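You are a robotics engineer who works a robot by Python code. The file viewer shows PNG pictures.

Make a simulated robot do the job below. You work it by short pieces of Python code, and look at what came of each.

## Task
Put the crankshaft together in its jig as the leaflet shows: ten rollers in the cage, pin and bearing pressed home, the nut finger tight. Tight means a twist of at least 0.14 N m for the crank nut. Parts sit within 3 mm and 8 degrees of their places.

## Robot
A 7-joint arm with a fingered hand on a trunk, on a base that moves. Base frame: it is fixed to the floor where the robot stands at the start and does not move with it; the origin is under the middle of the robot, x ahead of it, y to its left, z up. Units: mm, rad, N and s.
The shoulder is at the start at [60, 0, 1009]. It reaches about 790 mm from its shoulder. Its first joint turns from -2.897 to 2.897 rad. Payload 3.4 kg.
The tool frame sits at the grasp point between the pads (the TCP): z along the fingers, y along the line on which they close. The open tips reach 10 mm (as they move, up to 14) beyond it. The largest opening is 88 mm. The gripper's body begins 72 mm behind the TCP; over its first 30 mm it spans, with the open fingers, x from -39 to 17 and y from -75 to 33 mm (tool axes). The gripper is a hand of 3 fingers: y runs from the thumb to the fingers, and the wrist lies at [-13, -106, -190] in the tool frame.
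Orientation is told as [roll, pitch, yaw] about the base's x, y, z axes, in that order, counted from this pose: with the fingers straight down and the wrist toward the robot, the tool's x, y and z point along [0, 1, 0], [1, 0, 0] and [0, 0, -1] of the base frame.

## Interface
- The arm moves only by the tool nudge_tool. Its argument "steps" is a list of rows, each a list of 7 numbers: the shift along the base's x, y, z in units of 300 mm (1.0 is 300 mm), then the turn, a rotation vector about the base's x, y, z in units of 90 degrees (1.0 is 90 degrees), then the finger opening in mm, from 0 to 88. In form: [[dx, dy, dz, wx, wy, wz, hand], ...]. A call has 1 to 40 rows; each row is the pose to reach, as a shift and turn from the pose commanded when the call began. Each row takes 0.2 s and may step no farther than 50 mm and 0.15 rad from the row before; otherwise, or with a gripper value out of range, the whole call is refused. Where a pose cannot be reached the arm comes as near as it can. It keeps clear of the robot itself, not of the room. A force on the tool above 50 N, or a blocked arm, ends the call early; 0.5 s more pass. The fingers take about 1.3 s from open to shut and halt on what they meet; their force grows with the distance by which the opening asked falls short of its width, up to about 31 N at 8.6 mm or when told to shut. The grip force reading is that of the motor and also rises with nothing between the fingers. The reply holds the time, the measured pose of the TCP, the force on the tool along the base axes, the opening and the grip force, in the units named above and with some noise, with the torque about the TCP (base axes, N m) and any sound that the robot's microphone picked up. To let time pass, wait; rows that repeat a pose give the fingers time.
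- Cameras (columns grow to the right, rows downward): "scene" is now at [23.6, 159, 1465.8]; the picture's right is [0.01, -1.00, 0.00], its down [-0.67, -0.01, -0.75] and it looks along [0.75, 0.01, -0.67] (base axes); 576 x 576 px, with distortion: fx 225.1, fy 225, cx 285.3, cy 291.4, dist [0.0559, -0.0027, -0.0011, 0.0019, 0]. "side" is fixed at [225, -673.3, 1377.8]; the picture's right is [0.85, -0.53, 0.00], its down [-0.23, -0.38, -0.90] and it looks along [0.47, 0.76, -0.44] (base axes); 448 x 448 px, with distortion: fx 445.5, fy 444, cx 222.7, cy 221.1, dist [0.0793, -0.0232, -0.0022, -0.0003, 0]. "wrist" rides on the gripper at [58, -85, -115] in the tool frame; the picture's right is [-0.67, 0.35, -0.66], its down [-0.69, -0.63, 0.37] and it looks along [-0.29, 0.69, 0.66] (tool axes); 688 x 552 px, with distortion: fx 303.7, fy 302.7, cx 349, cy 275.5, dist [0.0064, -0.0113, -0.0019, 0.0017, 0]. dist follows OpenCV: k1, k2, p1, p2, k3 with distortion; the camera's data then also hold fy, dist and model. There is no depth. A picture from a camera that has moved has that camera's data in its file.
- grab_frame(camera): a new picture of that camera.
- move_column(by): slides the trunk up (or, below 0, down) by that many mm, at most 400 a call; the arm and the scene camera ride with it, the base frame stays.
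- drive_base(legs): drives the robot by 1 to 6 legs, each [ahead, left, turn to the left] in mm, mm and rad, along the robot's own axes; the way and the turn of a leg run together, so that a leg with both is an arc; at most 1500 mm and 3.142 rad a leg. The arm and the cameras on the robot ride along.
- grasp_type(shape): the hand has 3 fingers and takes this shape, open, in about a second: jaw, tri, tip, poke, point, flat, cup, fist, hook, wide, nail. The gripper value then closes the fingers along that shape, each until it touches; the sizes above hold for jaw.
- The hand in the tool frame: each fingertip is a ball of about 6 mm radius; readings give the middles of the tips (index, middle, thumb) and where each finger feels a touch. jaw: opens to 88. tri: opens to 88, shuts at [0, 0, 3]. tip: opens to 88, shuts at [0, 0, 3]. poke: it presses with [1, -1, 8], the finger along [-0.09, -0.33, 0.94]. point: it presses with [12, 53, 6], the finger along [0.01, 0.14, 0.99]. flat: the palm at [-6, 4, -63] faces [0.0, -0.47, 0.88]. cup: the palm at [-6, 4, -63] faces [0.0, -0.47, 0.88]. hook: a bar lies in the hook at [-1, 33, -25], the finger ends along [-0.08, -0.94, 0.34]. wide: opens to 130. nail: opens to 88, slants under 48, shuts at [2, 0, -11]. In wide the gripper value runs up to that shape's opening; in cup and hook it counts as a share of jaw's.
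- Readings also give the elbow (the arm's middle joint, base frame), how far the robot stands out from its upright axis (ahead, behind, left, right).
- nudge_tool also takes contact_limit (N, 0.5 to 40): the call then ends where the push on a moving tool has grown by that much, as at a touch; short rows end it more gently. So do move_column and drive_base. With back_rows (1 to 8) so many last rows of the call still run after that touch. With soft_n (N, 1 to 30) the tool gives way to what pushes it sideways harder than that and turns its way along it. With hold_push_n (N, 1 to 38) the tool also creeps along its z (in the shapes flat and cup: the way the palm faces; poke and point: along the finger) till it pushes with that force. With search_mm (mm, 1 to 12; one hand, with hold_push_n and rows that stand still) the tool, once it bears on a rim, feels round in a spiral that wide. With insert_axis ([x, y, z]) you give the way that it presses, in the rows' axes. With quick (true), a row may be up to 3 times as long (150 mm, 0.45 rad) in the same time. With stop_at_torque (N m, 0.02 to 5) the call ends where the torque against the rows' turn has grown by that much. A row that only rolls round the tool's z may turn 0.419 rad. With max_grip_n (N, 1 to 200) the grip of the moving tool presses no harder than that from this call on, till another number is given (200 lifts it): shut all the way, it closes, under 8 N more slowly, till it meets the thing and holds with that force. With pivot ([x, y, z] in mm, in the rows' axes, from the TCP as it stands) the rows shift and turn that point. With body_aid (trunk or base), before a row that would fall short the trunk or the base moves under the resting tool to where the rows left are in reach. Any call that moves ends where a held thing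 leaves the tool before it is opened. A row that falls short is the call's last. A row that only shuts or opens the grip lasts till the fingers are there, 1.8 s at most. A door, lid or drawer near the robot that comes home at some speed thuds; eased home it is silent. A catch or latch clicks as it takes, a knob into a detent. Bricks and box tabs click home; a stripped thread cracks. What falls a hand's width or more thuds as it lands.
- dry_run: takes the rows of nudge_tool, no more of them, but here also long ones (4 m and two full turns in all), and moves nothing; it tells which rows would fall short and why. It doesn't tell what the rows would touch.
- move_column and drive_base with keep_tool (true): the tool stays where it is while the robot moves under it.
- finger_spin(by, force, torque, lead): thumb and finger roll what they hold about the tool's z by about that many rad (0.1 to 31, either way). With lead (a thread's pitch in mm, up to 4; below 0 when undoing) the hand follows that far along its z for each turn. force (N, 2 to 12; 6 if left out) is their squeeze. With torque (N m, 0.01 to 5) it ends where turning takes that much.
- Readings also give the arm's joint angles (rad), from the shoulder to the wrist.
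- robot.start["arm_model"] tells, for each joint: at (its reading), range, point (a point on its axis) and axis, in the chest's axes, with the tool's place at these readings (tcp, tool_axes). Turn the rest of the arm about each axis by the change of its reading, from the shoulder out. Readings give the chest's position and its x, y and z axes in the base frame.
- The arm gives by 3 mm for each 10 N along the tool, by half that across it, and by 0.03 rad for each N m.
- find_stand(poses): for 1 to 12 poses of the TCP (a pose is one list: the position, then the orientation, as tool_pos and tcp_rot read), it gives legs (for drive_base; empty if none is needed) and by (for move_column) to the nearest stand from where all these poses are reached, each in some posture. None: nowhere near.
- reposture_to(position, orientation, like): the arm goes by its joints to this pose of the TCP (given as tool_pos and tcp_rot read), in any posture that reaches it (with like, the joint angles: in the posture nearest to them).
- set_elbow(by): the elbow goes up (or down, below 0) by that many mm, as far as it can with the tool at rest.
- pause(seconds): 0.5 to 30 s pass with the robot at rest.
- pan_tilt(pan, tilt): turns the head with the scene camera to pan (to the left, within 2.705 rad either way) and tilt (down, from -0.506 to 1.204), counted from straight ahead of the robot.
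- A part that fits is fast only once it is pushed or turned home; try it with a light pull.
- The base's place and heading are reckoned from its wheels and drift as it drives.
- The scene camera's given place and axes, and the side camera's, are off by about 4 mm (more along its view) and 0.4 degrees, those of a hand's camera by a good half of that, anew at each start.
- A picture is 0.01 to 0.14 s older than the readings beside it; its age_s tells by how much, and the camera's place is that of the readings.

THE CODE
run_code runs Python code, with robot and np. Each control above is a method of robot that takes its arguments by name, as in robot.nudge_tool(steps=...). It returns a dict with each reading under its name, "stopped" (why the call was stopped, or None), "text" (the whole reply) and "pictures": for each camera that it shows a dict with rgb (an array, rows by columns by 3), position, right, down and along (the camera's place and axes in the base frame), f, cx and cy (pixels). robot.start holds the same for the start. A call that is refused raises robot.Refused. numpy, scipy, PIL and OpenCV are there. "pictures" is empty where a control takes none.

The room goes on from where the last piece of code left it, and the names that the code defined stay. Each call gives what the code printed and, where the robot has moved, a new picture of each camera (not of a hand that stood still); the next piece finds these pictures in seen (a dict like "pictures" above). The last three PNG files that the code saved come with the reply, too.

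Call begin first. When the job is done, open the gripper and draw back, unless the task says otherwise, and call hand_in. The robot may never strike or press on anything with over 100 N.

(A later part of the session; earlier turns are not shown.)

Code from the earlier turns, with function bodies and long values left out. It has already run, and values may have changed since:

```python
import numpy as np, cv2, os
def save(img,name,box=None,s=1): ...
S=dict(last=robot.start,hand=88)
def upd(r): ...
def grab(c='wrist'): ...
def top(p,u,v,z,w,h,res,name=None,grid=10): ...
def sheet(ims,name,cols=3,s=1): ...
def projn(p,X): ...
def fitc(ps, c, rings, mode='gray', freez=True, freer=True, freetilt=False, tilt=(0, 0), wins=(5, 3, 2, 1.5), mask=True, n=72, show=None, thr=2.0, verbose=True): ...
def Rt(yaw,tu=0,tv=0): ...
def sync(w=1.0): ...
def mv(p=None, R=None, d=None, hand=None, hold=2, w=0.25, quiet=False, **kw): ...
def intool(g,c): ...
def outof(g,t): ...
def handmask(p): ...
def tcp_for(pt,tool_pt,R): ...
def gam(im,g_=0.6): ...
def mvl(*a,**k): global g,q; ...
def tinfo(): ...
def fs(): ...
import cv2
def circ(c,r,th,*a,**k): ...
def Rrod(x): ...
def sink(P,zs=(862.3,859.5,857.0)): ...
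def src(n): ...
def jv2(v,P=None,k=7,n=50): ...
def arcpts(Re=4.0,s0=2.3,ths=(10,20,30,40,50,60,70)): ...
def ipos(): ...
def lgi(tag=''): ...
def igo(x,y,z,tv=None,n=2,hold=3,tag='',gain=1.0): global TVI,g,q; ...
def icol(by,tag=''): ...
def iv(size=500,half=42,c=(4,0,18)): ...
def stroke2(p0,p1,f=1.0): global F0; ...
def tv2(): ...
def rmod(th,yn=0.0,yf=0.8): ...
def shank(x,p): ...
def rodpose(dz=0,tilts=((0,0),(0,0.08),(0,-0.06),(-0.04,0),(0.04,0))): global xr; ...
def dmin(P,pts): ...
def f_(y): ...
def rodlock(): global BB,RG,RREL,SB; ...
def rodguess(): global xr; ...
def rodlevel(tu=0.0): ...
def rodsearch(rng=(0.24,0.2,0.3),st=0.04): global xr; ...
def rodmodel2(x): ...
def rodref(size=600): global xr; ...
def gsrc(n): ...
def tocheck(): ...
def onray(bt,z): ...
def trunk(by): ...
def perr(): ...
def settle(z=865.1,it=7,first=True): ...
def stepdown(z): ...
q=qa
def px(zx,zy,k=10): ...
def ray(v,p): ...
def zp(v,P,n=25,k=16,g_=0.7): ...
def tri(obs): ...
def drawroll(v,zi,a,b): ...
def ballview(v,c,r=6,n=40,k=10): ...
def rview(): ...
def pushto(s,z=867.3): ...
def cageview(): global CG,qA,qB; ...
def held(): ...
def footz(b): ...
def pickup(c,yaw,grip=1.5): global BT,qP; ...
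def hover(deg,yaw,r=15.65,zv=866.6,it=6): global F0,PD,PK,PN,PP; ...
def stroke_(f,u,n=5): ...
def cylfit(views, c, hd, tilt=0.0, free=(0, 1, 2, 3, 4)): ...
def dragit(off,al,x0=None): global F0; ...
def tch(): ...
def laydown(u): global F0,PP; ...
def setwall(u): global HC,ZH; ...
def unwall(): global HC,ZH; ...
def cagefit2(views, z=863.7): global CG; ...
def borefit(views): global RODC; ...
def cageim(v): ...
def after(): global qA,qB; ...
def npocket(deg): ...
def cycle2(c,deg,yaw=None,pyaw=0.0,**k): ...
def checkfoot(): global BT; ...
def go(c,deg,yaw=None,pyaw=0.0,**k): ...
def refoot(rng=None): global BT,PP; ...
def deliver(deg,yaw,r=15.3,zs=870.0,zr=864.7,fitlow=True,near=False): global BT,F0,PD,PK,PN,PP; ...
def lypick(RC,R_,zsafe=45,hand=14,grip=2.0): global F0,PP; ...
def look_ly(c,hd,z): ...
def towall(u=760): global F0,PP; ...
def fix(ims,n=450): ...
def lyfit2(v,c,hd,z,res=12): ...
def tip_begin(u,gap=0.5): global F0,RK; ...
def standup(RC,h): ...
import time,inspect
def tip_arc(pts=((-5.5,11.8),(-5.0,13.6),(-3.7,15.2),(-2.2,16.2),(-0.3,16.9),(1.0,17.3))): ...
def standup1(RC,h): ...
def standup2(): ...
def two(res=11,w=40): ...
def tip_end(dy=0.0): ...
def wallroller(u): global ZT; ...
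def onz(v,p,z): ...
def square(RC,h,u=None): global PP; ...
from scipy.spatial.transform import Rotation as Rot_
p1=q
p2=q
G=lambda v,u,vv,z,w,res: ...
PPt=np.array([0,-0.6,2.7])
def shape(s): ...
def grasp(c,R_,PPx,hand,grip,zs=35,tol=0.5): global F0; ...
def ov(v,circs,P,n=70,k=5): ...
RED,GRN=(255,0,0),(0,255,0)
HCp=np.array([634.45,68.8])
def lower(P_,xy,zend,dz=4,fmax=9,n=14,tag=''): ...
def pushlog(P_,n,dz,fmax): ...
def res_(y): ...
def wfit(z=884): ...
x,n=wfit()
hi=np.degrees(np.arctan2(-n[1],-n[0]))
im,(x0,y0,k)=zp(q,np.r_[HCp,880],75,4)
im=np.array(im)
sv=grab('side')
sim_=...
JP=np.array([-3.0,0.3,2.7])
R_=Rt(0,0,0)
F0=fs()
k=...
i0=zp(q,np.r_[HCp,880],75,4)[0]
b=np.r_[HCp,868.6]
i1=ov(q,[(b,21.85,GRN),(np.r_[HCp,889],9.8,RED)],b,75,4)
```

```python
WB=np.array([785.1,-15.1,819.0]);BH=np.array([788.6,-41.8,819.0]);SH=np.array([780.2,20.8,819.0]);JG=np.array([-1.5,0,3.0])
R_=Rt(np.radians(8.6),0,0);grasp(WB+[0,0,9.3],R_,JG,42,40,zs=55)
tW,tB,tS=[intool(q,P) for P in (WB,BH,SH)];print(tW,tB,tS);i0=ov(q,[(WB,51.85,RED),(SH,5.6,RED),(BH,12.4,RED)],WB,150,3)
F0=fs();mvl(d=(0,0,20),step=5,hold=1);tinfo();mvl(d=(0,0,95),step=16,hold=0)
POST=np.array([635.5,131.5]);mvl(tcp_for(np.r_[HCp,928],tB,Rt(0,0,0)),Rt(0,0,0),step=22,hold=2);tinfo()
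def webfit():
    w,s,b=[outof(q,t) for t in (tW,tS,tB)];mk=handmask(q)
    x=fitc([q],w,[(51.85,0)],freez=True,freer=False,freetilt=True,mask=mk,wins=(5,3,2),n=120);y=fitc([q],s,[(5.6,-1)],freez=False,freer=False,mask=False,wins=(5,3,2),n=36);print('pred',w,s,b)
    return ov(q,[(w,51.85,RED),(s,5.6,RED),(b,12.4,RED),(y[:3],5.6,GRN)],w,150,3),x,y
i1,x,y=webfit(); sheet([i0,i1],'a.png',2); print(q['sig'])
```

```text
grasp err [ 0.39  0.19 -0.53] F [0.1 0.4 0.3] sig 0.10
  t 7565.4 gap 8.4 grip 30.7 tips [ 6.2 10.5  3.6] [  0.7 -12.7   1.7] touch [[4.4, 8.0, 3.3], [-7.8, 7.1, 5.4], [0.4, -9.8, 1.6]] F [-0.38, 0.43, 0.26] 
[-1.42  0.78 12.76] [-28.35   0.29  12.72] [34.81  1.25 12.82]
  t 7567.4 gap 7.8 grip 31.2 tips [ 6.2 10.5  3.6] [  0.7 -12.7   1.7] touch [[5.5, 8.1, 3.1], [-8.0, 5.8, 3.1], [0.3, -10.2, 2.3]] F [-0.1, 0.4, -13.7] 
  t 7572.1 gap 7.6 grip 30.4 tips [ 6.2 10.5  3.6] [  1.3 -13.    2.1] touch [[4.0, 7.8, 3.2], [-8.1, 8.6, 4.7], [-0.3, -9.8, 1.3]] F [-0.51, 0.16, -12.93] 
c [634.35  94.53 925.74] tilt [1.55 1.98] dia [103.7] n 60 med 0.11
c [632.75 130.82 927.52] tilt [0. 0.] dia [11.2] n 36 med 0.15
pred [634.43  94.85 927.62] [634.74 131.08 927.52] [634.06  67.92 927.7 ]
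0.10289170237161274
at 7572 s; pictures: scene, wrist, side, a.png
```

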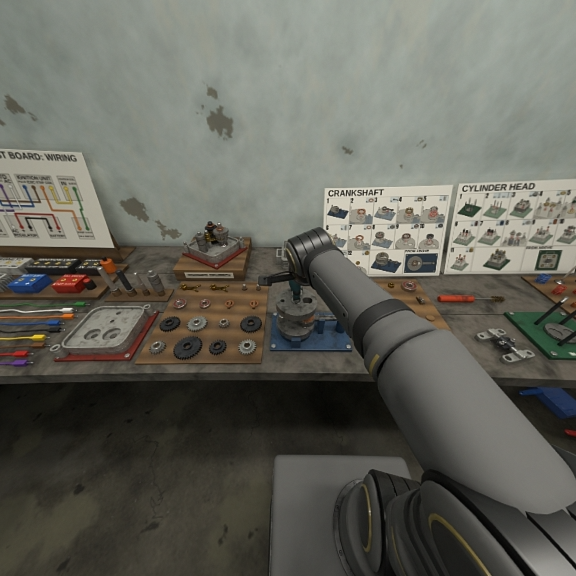

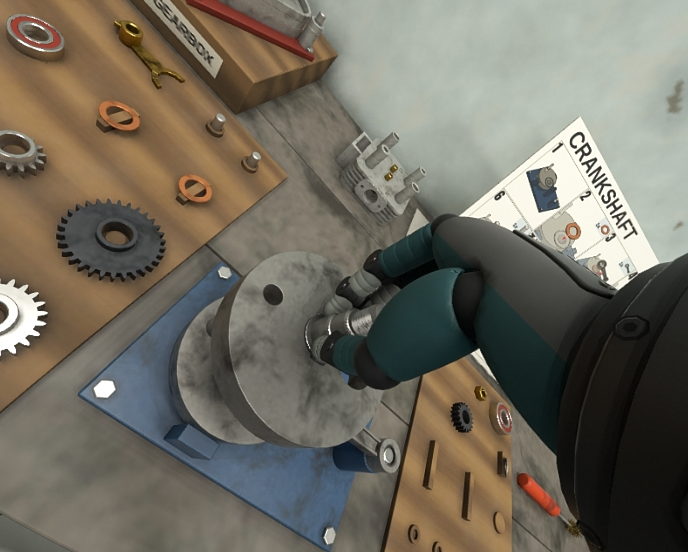

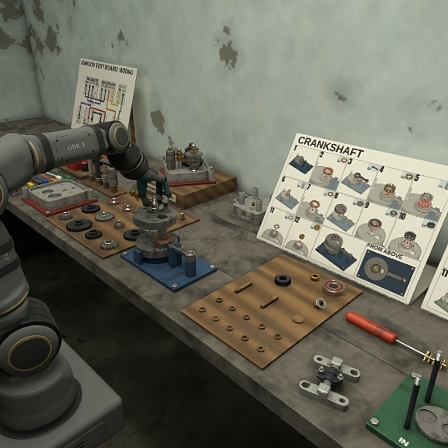

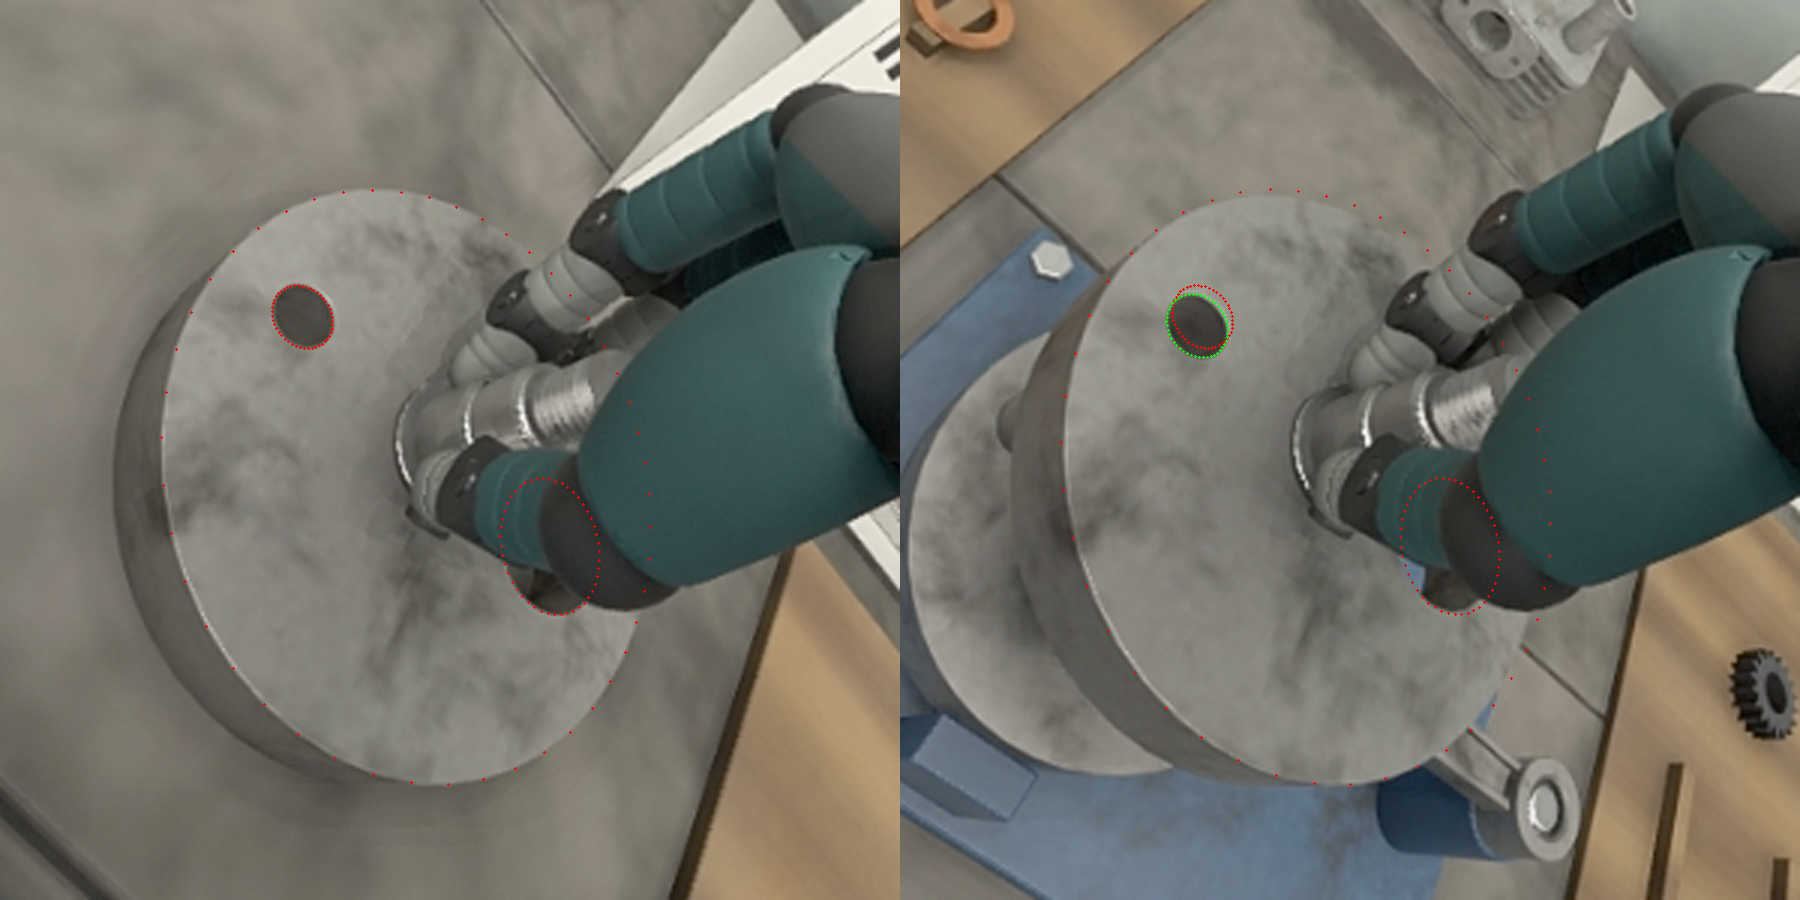

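```python
def webpose():
    global tW,tS
    w,s=outof(q,tW),outof(q,tS);x=fitc([q],w,[(51.85,0)],freez=True,freer=False,freetilt=True,mask=handmask(q),wins=(5,3,2),n=120,verbose=False)
    n=Rot_.from_rotvec([x[3],x[4],0]).as_matrix()[:,2];zs=x[2]-(n[0]*(s[0]-x[0])+n[1]*(s[1]-x[1]))/n[2]
    y=fitc([q],np.r_[s[:2],zs],[(5.6,-1)],freez=False,freer=False,mask=False,wins=(5,3,2),n=36,verbose=False)
    tW,tS=intool(q,x[:3]),intool(q,y[:3]);hd=np.degrees(np.arctan2(y[1]-x[1],y[0]-x[0]));print('web',x[:3].round(2),'tilt',np.degrees(x[3:5]).round(1),'small',y[:3].round(2),'hd %.1f'%hd);return x,hd
R_=Rt(0,0,0);WT=np.array([634.95,95.55])
for it in range(2):
    x,hd=webpose();rv=np.array([-x[3],-x[4],np.radians(89.0-hd)]);rt=intool(q,x[:3]+rv)-intool(q,x[:3]);R_=R_@Rot_.from_rotvec(rt).as_matrix()
    mvl(tcp_for(np.r_[WT,924-2*it],tW,R_),R_,step=3,hold=2)
    mvl(d=np.r_[WT,924-2*it]-outof(q,tW),step=2,hold=1)
x,hd=webpose();F0=fs();ok=lower(tW,WT,915,dz=3.5,n=3,fmax=8)
if ok: ok=lower(tW,WT,886.5,dz=4.5,n=8,fmax=16)
w=outof(q,tW); save(ov(q,[(w,51.85,RED),(outof(q,tS),5.6,RED),(np.r_[POST,899],3,GRN)],w,150,3),'a.png')
```

```text
web [634.35  94.53 925.74] tilt [1.5 2. ] small [633.26 130.69 926.71] hd 91.7
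web [634.62  95.92 924.27] tilt [ 0.3 -0.3] small [635.45 132.12 924.43] hd 88.7
web [634.71  96.1  922.03] tilt [-0.1  0.4] small [635.61 132.26 921.94] hd 88.6
 [  0.38   0.27 918.95] [-0.4  0.4 -0.4] 
 [  0.92  -0.2  915.99] [-0.1 -0.3  0.4] 
 [  0.28  -0.76 914.96] [ 0.7 -0.3  1.7] 
at 7577 s; pictures: scene, wrist, side, a.png
```

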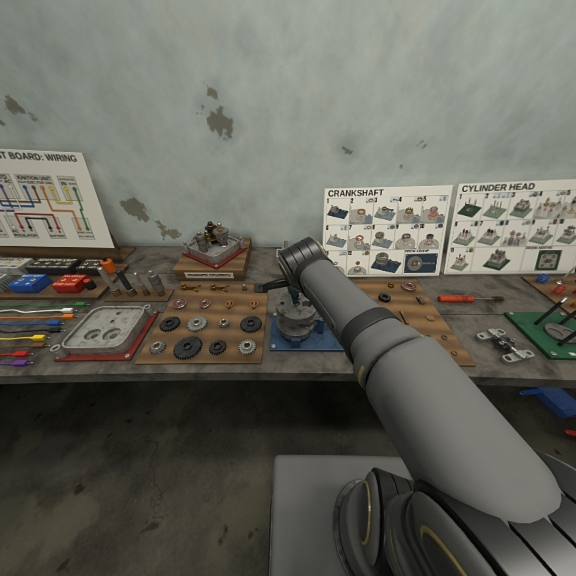

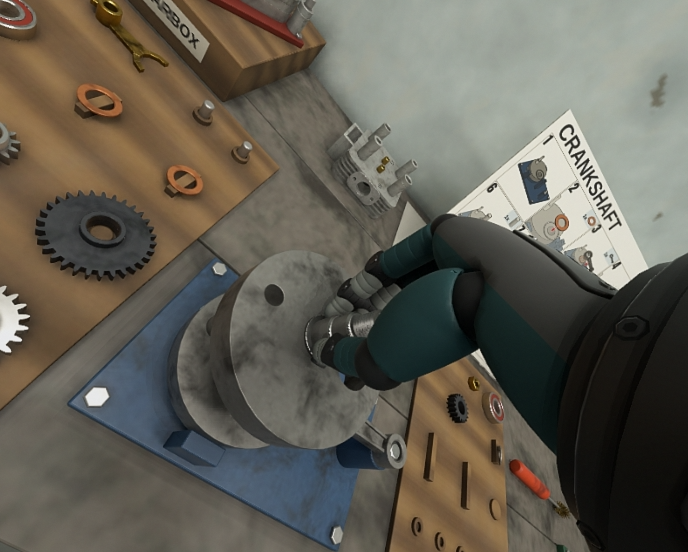

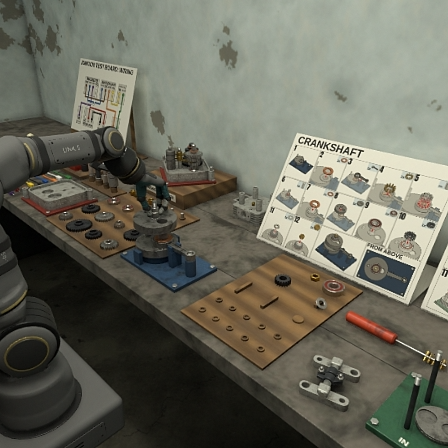

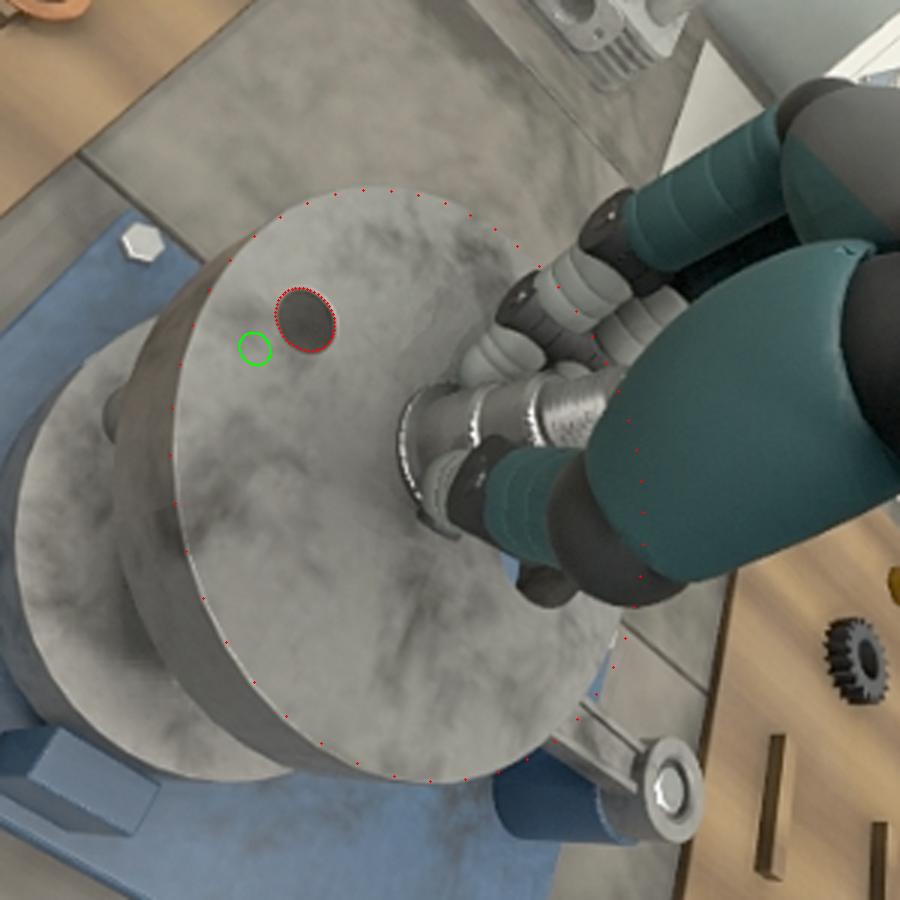

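```python
WT=np.array([634.95,95.65]);ok=lower(tW,WT,886.0,dz=4.0,n=10,fmax=17)
x,hd=webpose(); w=outof(q,tW); save(ov(q,[(w,51.85,RED),(outof(q,tS),5.6,RED),(np.r_[POST,899],3,GRN)],w,150,3),'a.png')
```

```text
[  0.22  -0.31 910.04] [0.2 1.4 0.3] 
 [ -0.11   0.02 905.89] [ 0.6 -0.2 -0.6] 
 [ -0.2    0.11 902.21] [1.2 0.8 0.7] 
 [ -0.26   1.32 897.98] [ 1.  -0.9  0.1] 
 [  0.41  -0.54 893.39] [0.2 1.9 0.3] 
at [637.32  99.13 922.62] cmd [637.39  98.86 922.01] t 7583.5 gap 1.8 grip 31.0 tips [[4.3, -11.0, -5.3], [-11.1, 3.1, 2.1], [11.8, 16.9, -10.0]] touch [None, [-8.0, 3.2, 7.5], None] F [4.5, 0.5, 4.9] T [-0.13, 0.02, -0.05] stop stopped in row 4: the force on the tool passed its limit at 60 N (the readings are from after the stop); the commanded pose is now the measured one
 [  3.42   1.34 907.06] [ 4.2  0.3 17.6] stopped in row 4: the force on the tool passed its limit at 60 N (the readings are from after the stop); the commanded pose is now the measured one
web [639.26  97.57 907.15] tilt [-3.5 -0.3] small [638.76 133.14 904.97] hd 90.8
at 7584 s; hardest force stop 60 N; pictures: scene, wrist, side, a.png
```

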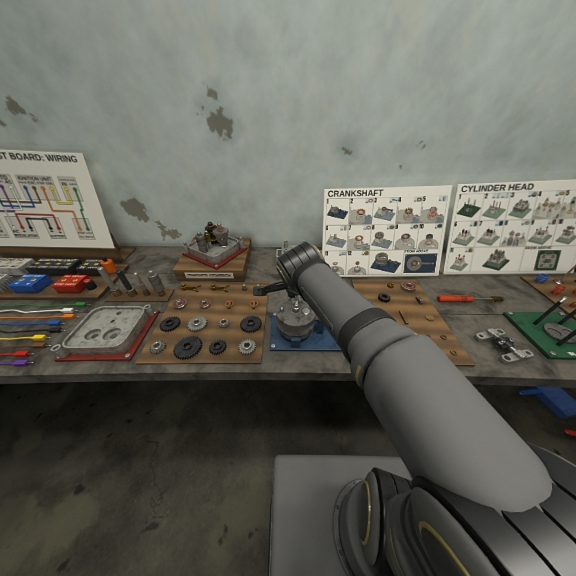

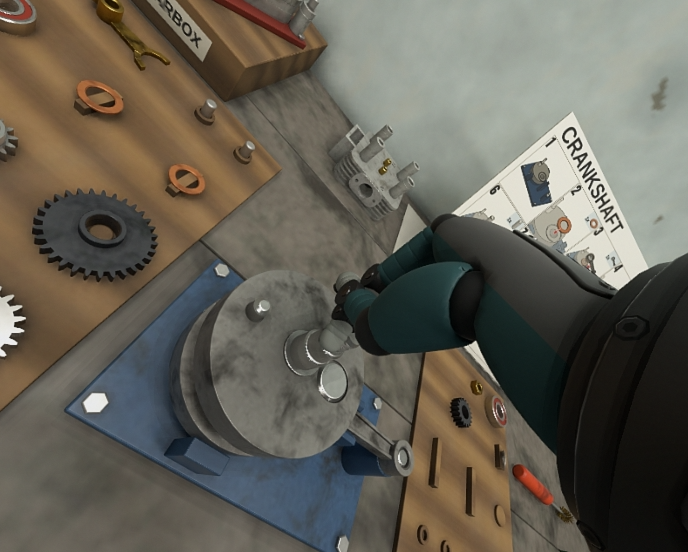

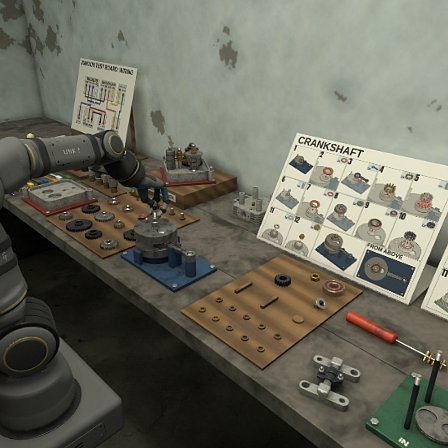

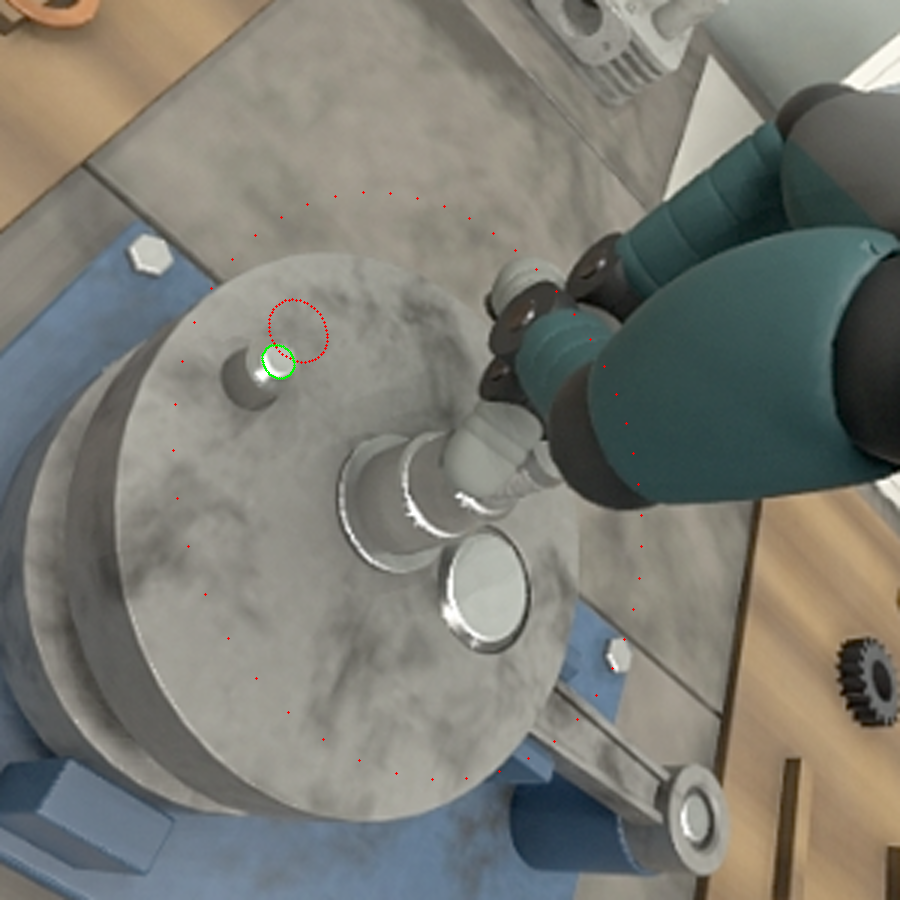

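```python
sync();mv(d=(3,0,35),step=9,hold=0,hand=50,max_grip_n=30,quiet=True);shape('hook');shape('jaw');tinfo()
mvl((700,40,965),Rt(0,0,0),step=30,hand=62,hold=1);v1=q
x=fitc([q],(635,95.6,887.5),[(51.85,0)],freez=True,freer=False,freetilt=True,mask=handmask(q),wins=(5,3,2),n=120);JC=x[:2].copy();ZW=x[2]
i0=ov(q,[(x[:3],51.85,RED),(np.r_[JC,ZW+2],13,GRN),(np.r_[JC,ZW+14],10,GRN),(np.r_[JC,ZW+24],8.5,GRN),(np.r_[JC,ZW+44],5,GRN)],x[:3]+[0,0,15],120,3.5)
mv(d=(30,-120,0),step=45,hold=0,quiet=True);r=upd(robot.drive_base(legs=[[0,-80,0]]));sync()
BC=np.array([819.2,-294.4,813.6]);R_=Rt(np.radians(-20),0,0);JB=np.array([-1.5,0,2.8]);mvl(tcp_for(BC+[-10,10,60],JB,R_),R_,step=45,hand=62);print(q['sig'])
y=fitc([q],(819.2,-294.4,818),[(19.8,1),(14.2,-1)],mode='red',freez=False,freer=True,mask=False,wins=(5,3,2));i1=ov(q,[(y[:3],23.3,GRN)],y[:3],120,3.5)
sheet([i0,i1],'a.png',2);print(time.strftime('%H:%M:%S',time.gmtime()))
```

```text
t 7588.9 gap 82.1 grip 0.1 tips [ 5.6 48.   2.8] [  5.4 -45.3   2.7] touch None F [-0.3, -0.4, -0.3] 
c [635.86  95.36 888.63] tilt [0.82 0.63] dia [103.7] n 90 med 0.12
Traceback (most recent call last):
  File "code759", line 4, in <module>
    i0=ov(q,[(x[:3],51.85,RED),(np.r_[JC,ZW+2],13,GRN),(np.r_[JC,ZW+14],10,GRN),(np.r_[JC,ZW+24],8.5,GRN),(np.r_[JC,ZW+44],5,GRN)],x[:3]+[0,0,15],120,3.5)
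  File "code744", line 10, in ov
    im,(x0,y0,k)=zp(v,np.array(P,float),n,k);im=np.array(im);th=np.linspace(0,2*np.pi,48,endpoint=False)
                 ~~^^^^^^^^^^^^^^^^^^^^^^^^^
  File "code636", line 6, in zp
    return cv2.resize(gam(v['rgb'][y0:y0+2*n,x0:x0+2*n],g_),None,fx=k,fy=k,interpolation=cv2.INTER_CUBIC),(x0,y0,k)
           ~~~~~~~~~~^^^^^^^^^^^^^^^^^^^^^^^^^^^^^^^^^^^^^^^^^^^^^^^^^^^^^^^^^^^^^^^^^^^^^^^^^^^^^^^^^^^^
cv2.error: OpenCV(4.12.0) /io/opencv/modules/imgproc/src/resize.cpp:4208: error: (-215:Assertion failed) !ssize.empty() in function 'resize'
at 7590 s; pictures: scene, wrist, side
```

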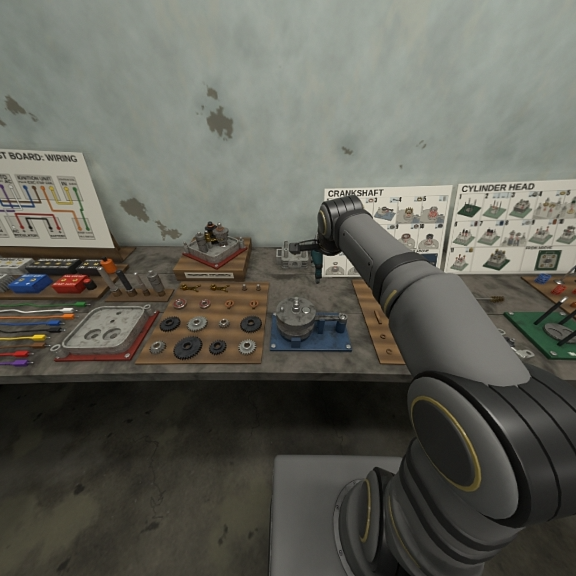

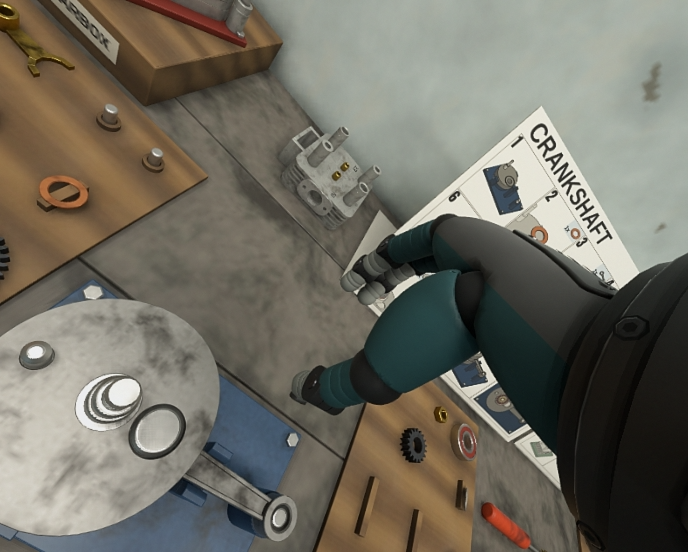

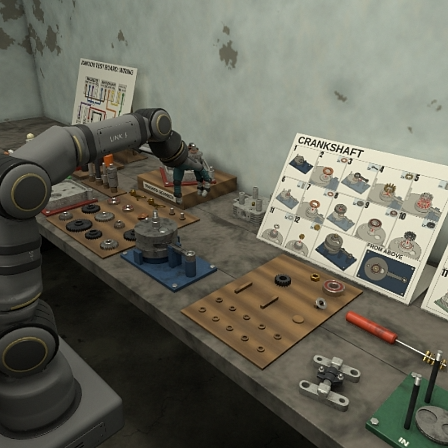

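```python
_ov=ov
def ov(v,circs,P,n=70,k=5):
    try: return cv2.resize(_ov(v,circs,P,n,k),(600,600))
    except Exception as e: return np.zeros((600,600,3),np.uint8)
ZW=888.6;JC=np.array([635.4,95.5]);i0=np.array(gam(top(v1,JC[0],JC[1],933,30,30,20,grid=5),0.8))[:600,:600]
try:
    y=fitc([v1],np.r_[JC,933],[(4.9,1)],freez=False,freer=True,mask=False,wins=(5,3,2),n=36)
except Exception as e: print(e)
mv(d=(30,-120,0),step=45,hold=0,quiet=True);r=upd(robot.drive_base(legs=[[0,-80,0]]));sync()
BC=np.array([819.2,-294.4,813.8]);R_=Rt(np.radians(-15),0,0);JB=np.array([-1.5,0,2.8]);mvl(tcp_for(BC+[-10,10,60],JB,R_),R_,step=45,hand=62);print(q['sig'])
grasp(BC,R_,JB,62,16,zs=30,tol=0.7);tb=intool(q,BC+[0,0,4.2]);i1=ov(q,[(BC+[0,0,4.2],19.8,GRN),(BC+[0,0,4.2],10.1,GRN)],BC,75,4)
mvl(d=(-10,0,60),step=20,hold=0);tinfo();R_=Rt(0,0,0);mvl(tcp_for((720,-100,965),tb,R_),R_,step=40,hold=0);mvl(tcp_for(np.r_[JC,956],tb,R_),step=40,hold=1)
b=outof(q,tb);y=fitc([q],b,[(19.8,1),(14.2,-1)],mode='red',freez=True,freer=False,freetilt=True,mask=handmask(q),wins=(5,3,2));print('pred',b,tb,intool(q,y[:3]));i2=ov(q,[(b,19.8,GRN),(b,10.1,GRN),(np.r_[JC,933],5,RED)],b,75,4)
sheet([cv2.resize(i0,(600,600)),i1,i2],'a.png',3)
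```

```text
c [635.72  95.03 933.  ] tilt [0. 0.] dia [9.92] n 36 med 0.12
0.10419212033901047
grasp err [ 0.04 -0.21  0.56] F [ 0.9  0.5 -0.4] sig 0.15
  t 7600.4 gap 38.4 grip 16.7 tips [ 5.9 26.5  3.4] [ -0.6 -27.6   2. ] touch [[4.1, 22.8, 2.3], [-7.6, 21.4, 2.5], [0.1, -23.1, 2.9]] F [-0.14, -0.08, 0.14] 
  t 7601.7 gap 38.4 grip 15.9 tips [ 5.9 26.5  3.4] [ -0.6 -27.6   2. ] touch [[3.5, 22.7, 3.0], [-7.7, 21.8, 3.4], [0.3, -23.0, 1.9]] F [-0.1, -0.1, -0.5] 
c [631.1   95.82 958.41] tilt [4.56 5.39] dia [39.6 28.4] n 19 med 0.04
pred [632.99  94.98 956.75] [-1.78  0.29 -1.98] [-0.93 -1.6  -3.64]
at 7606 s; pictures: scene, wrist, side, a.png
```

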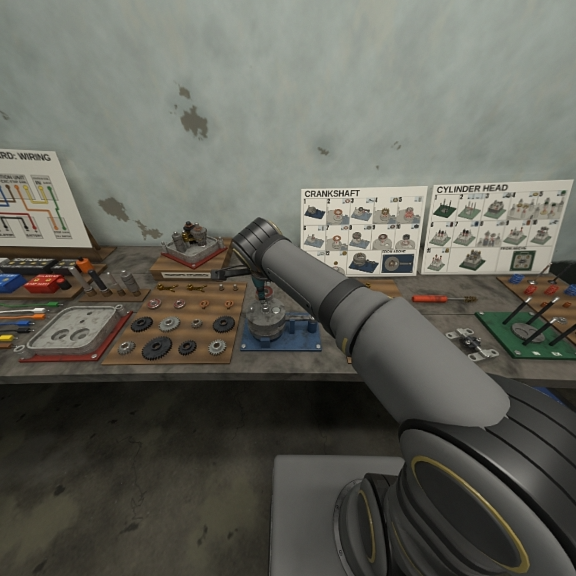

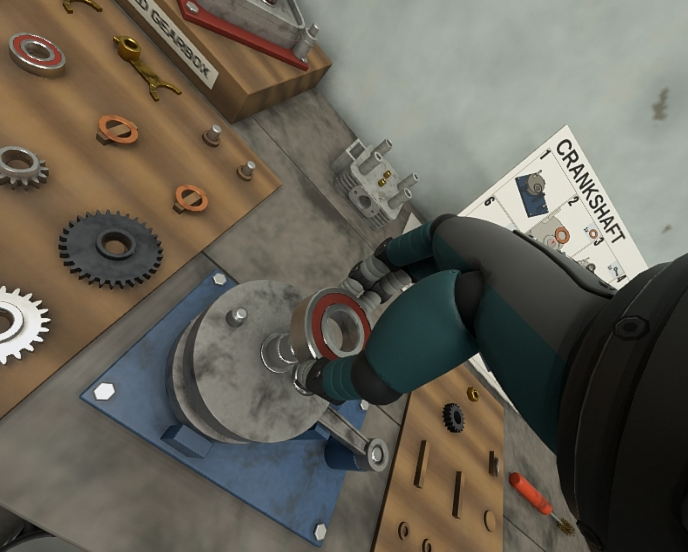

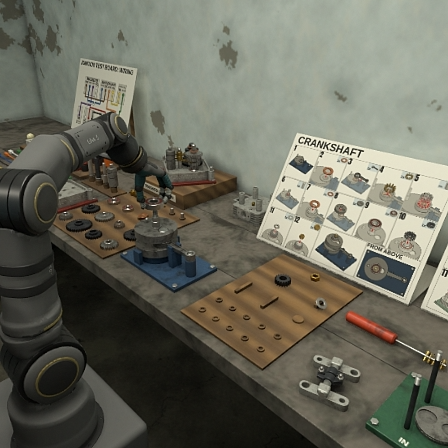

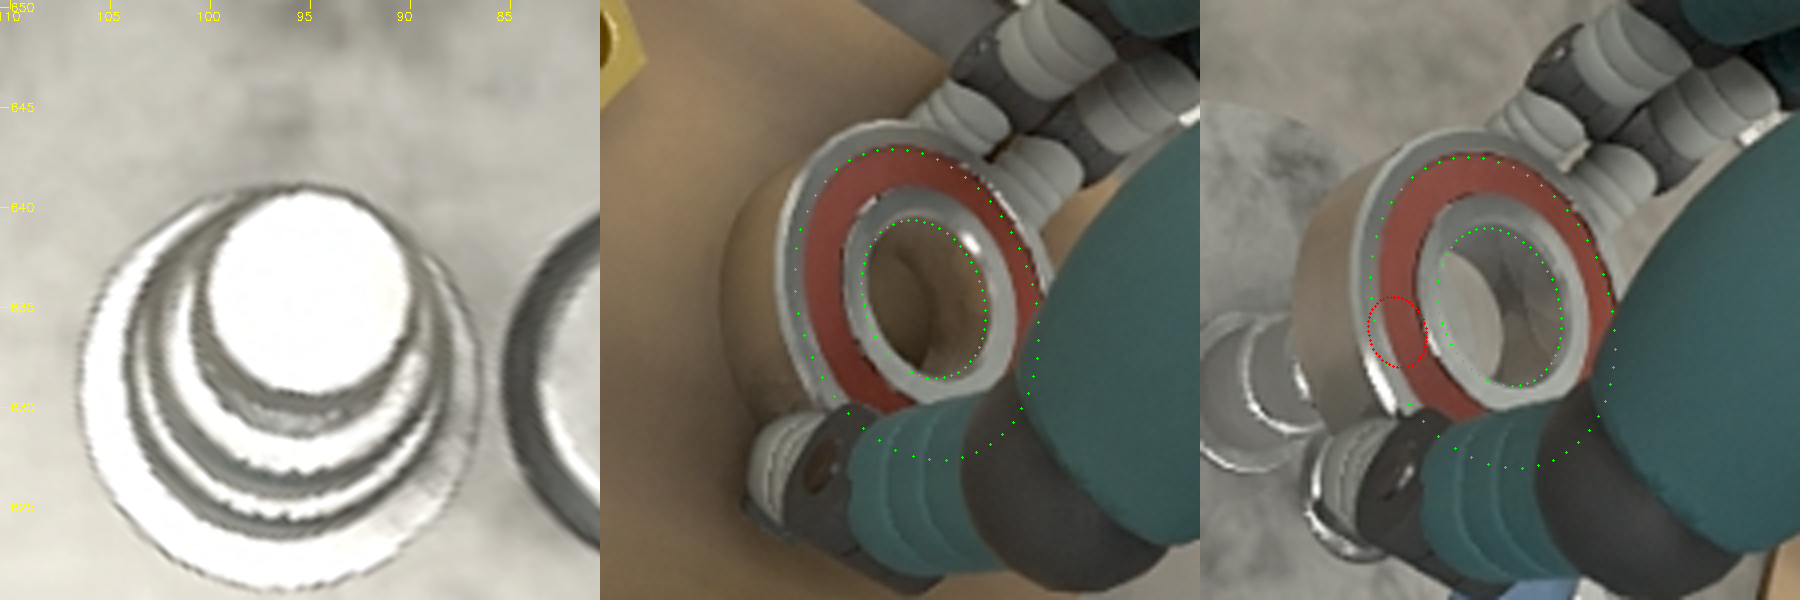

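```python
JC=np.array([635.6,95.15]);tb=tb+[0.2,0,-0.8]
mvl(d=np.r_[JC,950]-outof(q,tb),step=4,hold=1);F0=fs();mvl(d=np.r_[JC,930]-outof(q,tb),step=7,hold=1);print(outof(q,tb),(fs()-F0).round(1))
ok=lower(tb,JC,908.5,dz=4.5,n=7,fmax=7)
zb=outof(q,tb)[2];mv(hand=60,hold=2,max_grip_n=30,quiet=True);mv(d=(0,0,17),step=9,hold=0,quiet=True);mvl(hand=25,hold=2)
JP=np.array([-3.0,0.3,2.7]);mvl(d=np.r_[JC,zb+8.5]-outof(q,JP),step=3,hold=1);F0=fs()
if zb<920:
    for k in range(7):
        mvl(d=(0,0,-4.0),step=1.4,hold=1,w=0);F=fs()-F0;print(' z %.2f'%outof(q,JP)[2],F.round(1),S['last'].get('stopped') or '')
        if F[2]>27 or S['last'].get('stopped'): break
i0=ov(q,[(np.r_[JC,904],23.3,GRN)],np.r_[JC,905],75,4)
mv(d=(0,0,10),step=10,hold=0,hand=34,quiet=True);mvl(d=(0,0,45),step=20,hold=0);mvl((685,45,965),step=35,hand=54,hold=1)
y=fitc([q],np.r_[JC,904],[(19.6,1),(14.2,-1)],mode='red',freez=True,freer=False,mask=False,wins=(5,3,2));i1=ov(q,[(y[:3],19.6,GRN),(y[:3],23.3,GRN)],y[:3],75,4)
sv=grab('side');sim_=cv2.resize(np.array(sv['rgb'] if isinstance(sv,dict) else sv)[200:260,125:185],(600,600),interpolation=cv2.INTER_CUBIC)
sheet([i0,i1,sim_],'a.png',3)
```

```text
[635.9   95.2  929.16] [ 0.7 -0.4  0.5]
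 [  0.26  -0.58 925.25] [1.8 0.4 0.2] 
 [  0.68   0.82 920.9 ] [ 0.8 -0.1 -0.5] 
 [  0.17   0.57 916.26] [-0.6  0.2  0.3] 
 [ -0.1    0.44 912.34] [0.3 0.3 0.8] 
 [  0.16   0.28 908.52] [-0.7  1.9  1.3] 
 z 913.35 [-0.1  0.2 -0.1] 
 z 912.96 [ 0.7 -0.4  9.4] 
 z 912.97 [ 0.6 -0.1 16.7] 
 z 912.66 [ 0.1 -0.  24. ] 
 z 912.89 [ 1.1 -0.5 33.6] 
c [635.36  95.37 906.45] tilt [0. 0.] dia [39.2 28.4] n 144 med 0.13
at 7625 s; pictures: scene, wrist, side, a.png
```

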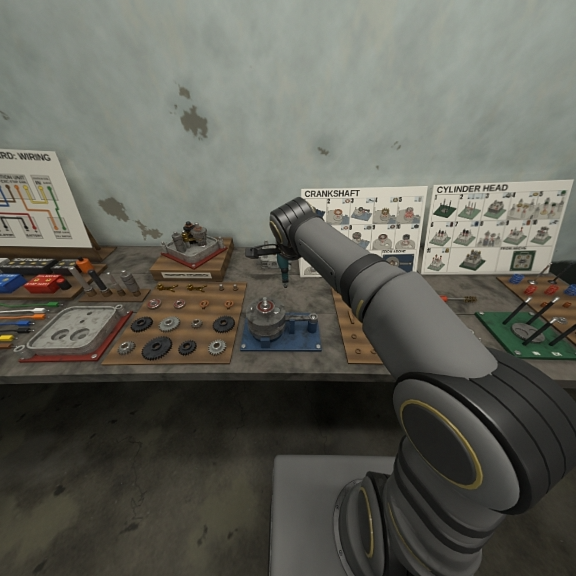

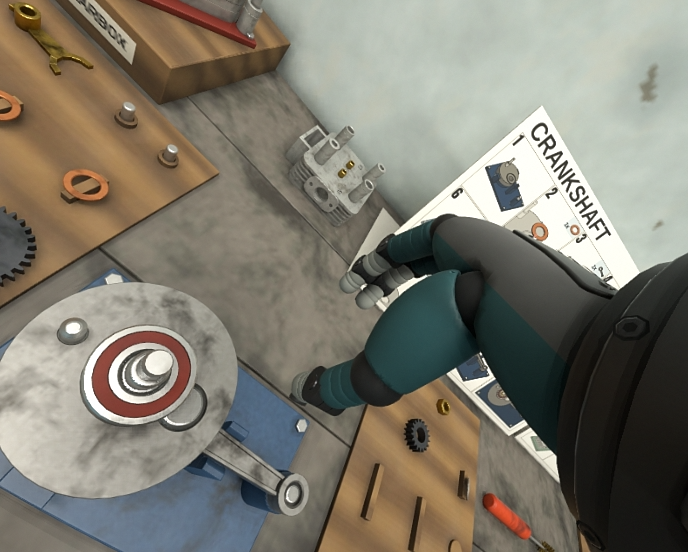

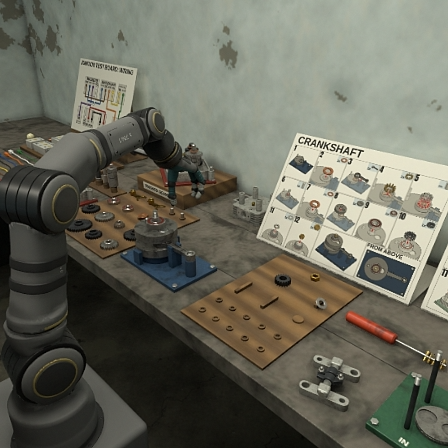

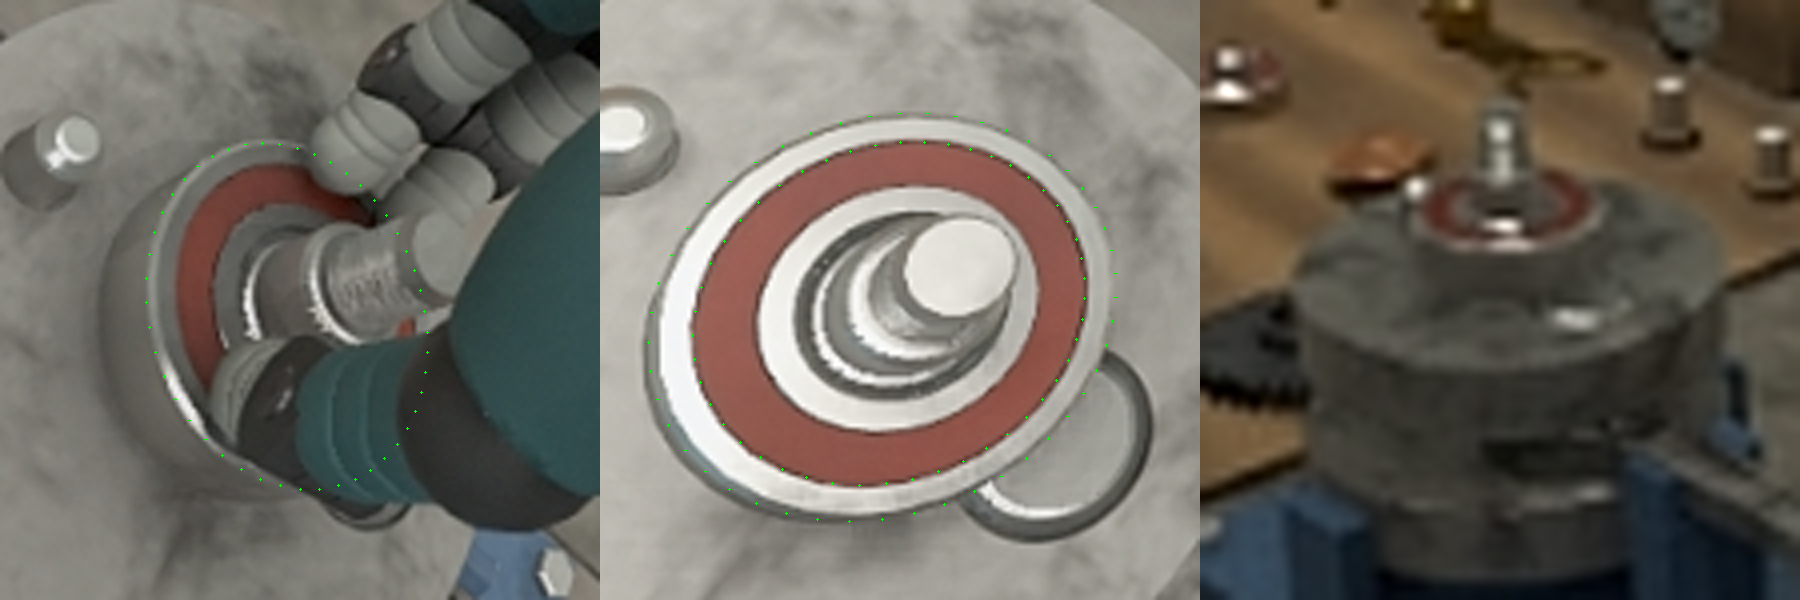

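```python
GC=np.array([765.2,-197.1,813.2]);R_=Rt(0,0,0);mv(d=(50,-160,0),step=48,hold=0,quiet=True)
grasp(GC,R_,JB,52,9,zs=35,tol=0.7);tg=intool(q,GC+[0,0,2.8]);i0=ov(q,[(GC+[0,0,2.8],8.7,GRN)],GC,75,4)
mvl(d=(-10,20,140),step=30,hold=0);tinfo();assert held()
mvl(tcp_for(np.r_[JC,952],tg,R_),step=42,hold=1);mvl(d=np.r_[JC,946]-outof(q,tg),step=4,hold=1);b=outof(q,tg);i1=ov(q,[(b,8.7,GRN),(np.r_[JC,933],5,RED)],b,75,4);F0=fs()
mvl(d=np.r_[JC,930]-outof(q,tg),step=5,hold=1);print(outof(q,tg),(fs()-F0).round(1))
ok=lower(tg,JC,918,dz=4,n=5,fmax=5);i2=ov(q,[(outof(q,tg),8.7,GRN)],outof(q,tg),75,4)
mv(hand=52,hold=2,max_grip_n=30,quiet=True);mvl(d=(0,0,48),step=16,hold=0);i3=ov(q,[(np.r_[JC,915.5],8.7,GRN),(np.r_[JC,915.5],18.5,GRN)],np.r_[JC,915],75,4)
mv(d=(90,-250,0),step=48,hold=0,quiet=True);shape('tip');mvl((790,-345,890),step=45,hand=36);s1=q
sheet([cv2.resize(i,(450,450)) for i in (i0,i1,i2,i3)],'a.png',4)
ims=[];
for v in (s1,p1,p2):
    im,o=zp(v,np.array([753,-308,812]),36,8);ims.append(im);print(o)
sheet(ims,'b.png',3)
```

```text
grasp err [-0.03  0.06  0.16] F [-0.8  0.3 -0.2] sig 0.13
  t 7633.2 gap 28.9 grip 8.8 tips [ 5.3 19.   2.7] [ -0.1 -24.    2.4] touch [[3.6, 15.4, 3.4], [-7.8, 15.8, 5.1], [-0.3, -19.9, 1.8]] F [0.17, 0.22, 0.78] 
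  t 7634.8 gap 29.0 grip 9.0 tips [ 5.3 19.   2.7] [ -0.1 -24.    2.4] touch [[3.1, 16.3, 3.4], [-7.8, 15.6, 4.0], [0.0, -19.9, 3.8]] F [0.4, -1.3, -0.3] 
[634.74  95.37 929.52] [-0.2  0.8 -0.2]
 [  0.05  -1.06 926.03] [-0.7  0.8 -0.3] 
 [ -0.04  -0.63 921.88] [0.4 2.5 0.3] 
 [  0.24  -0.19 919.  ] [ 0.3  2.3 -0.3] 
 [ -0.16  -0.07 917.11] [1.7 1.7 1.2] 
(141, 335, 8)
(223, 430, 8)
(191, 433, 8)
at 7651 s; pictures: scene, wrist, side, a.png, b.png
```

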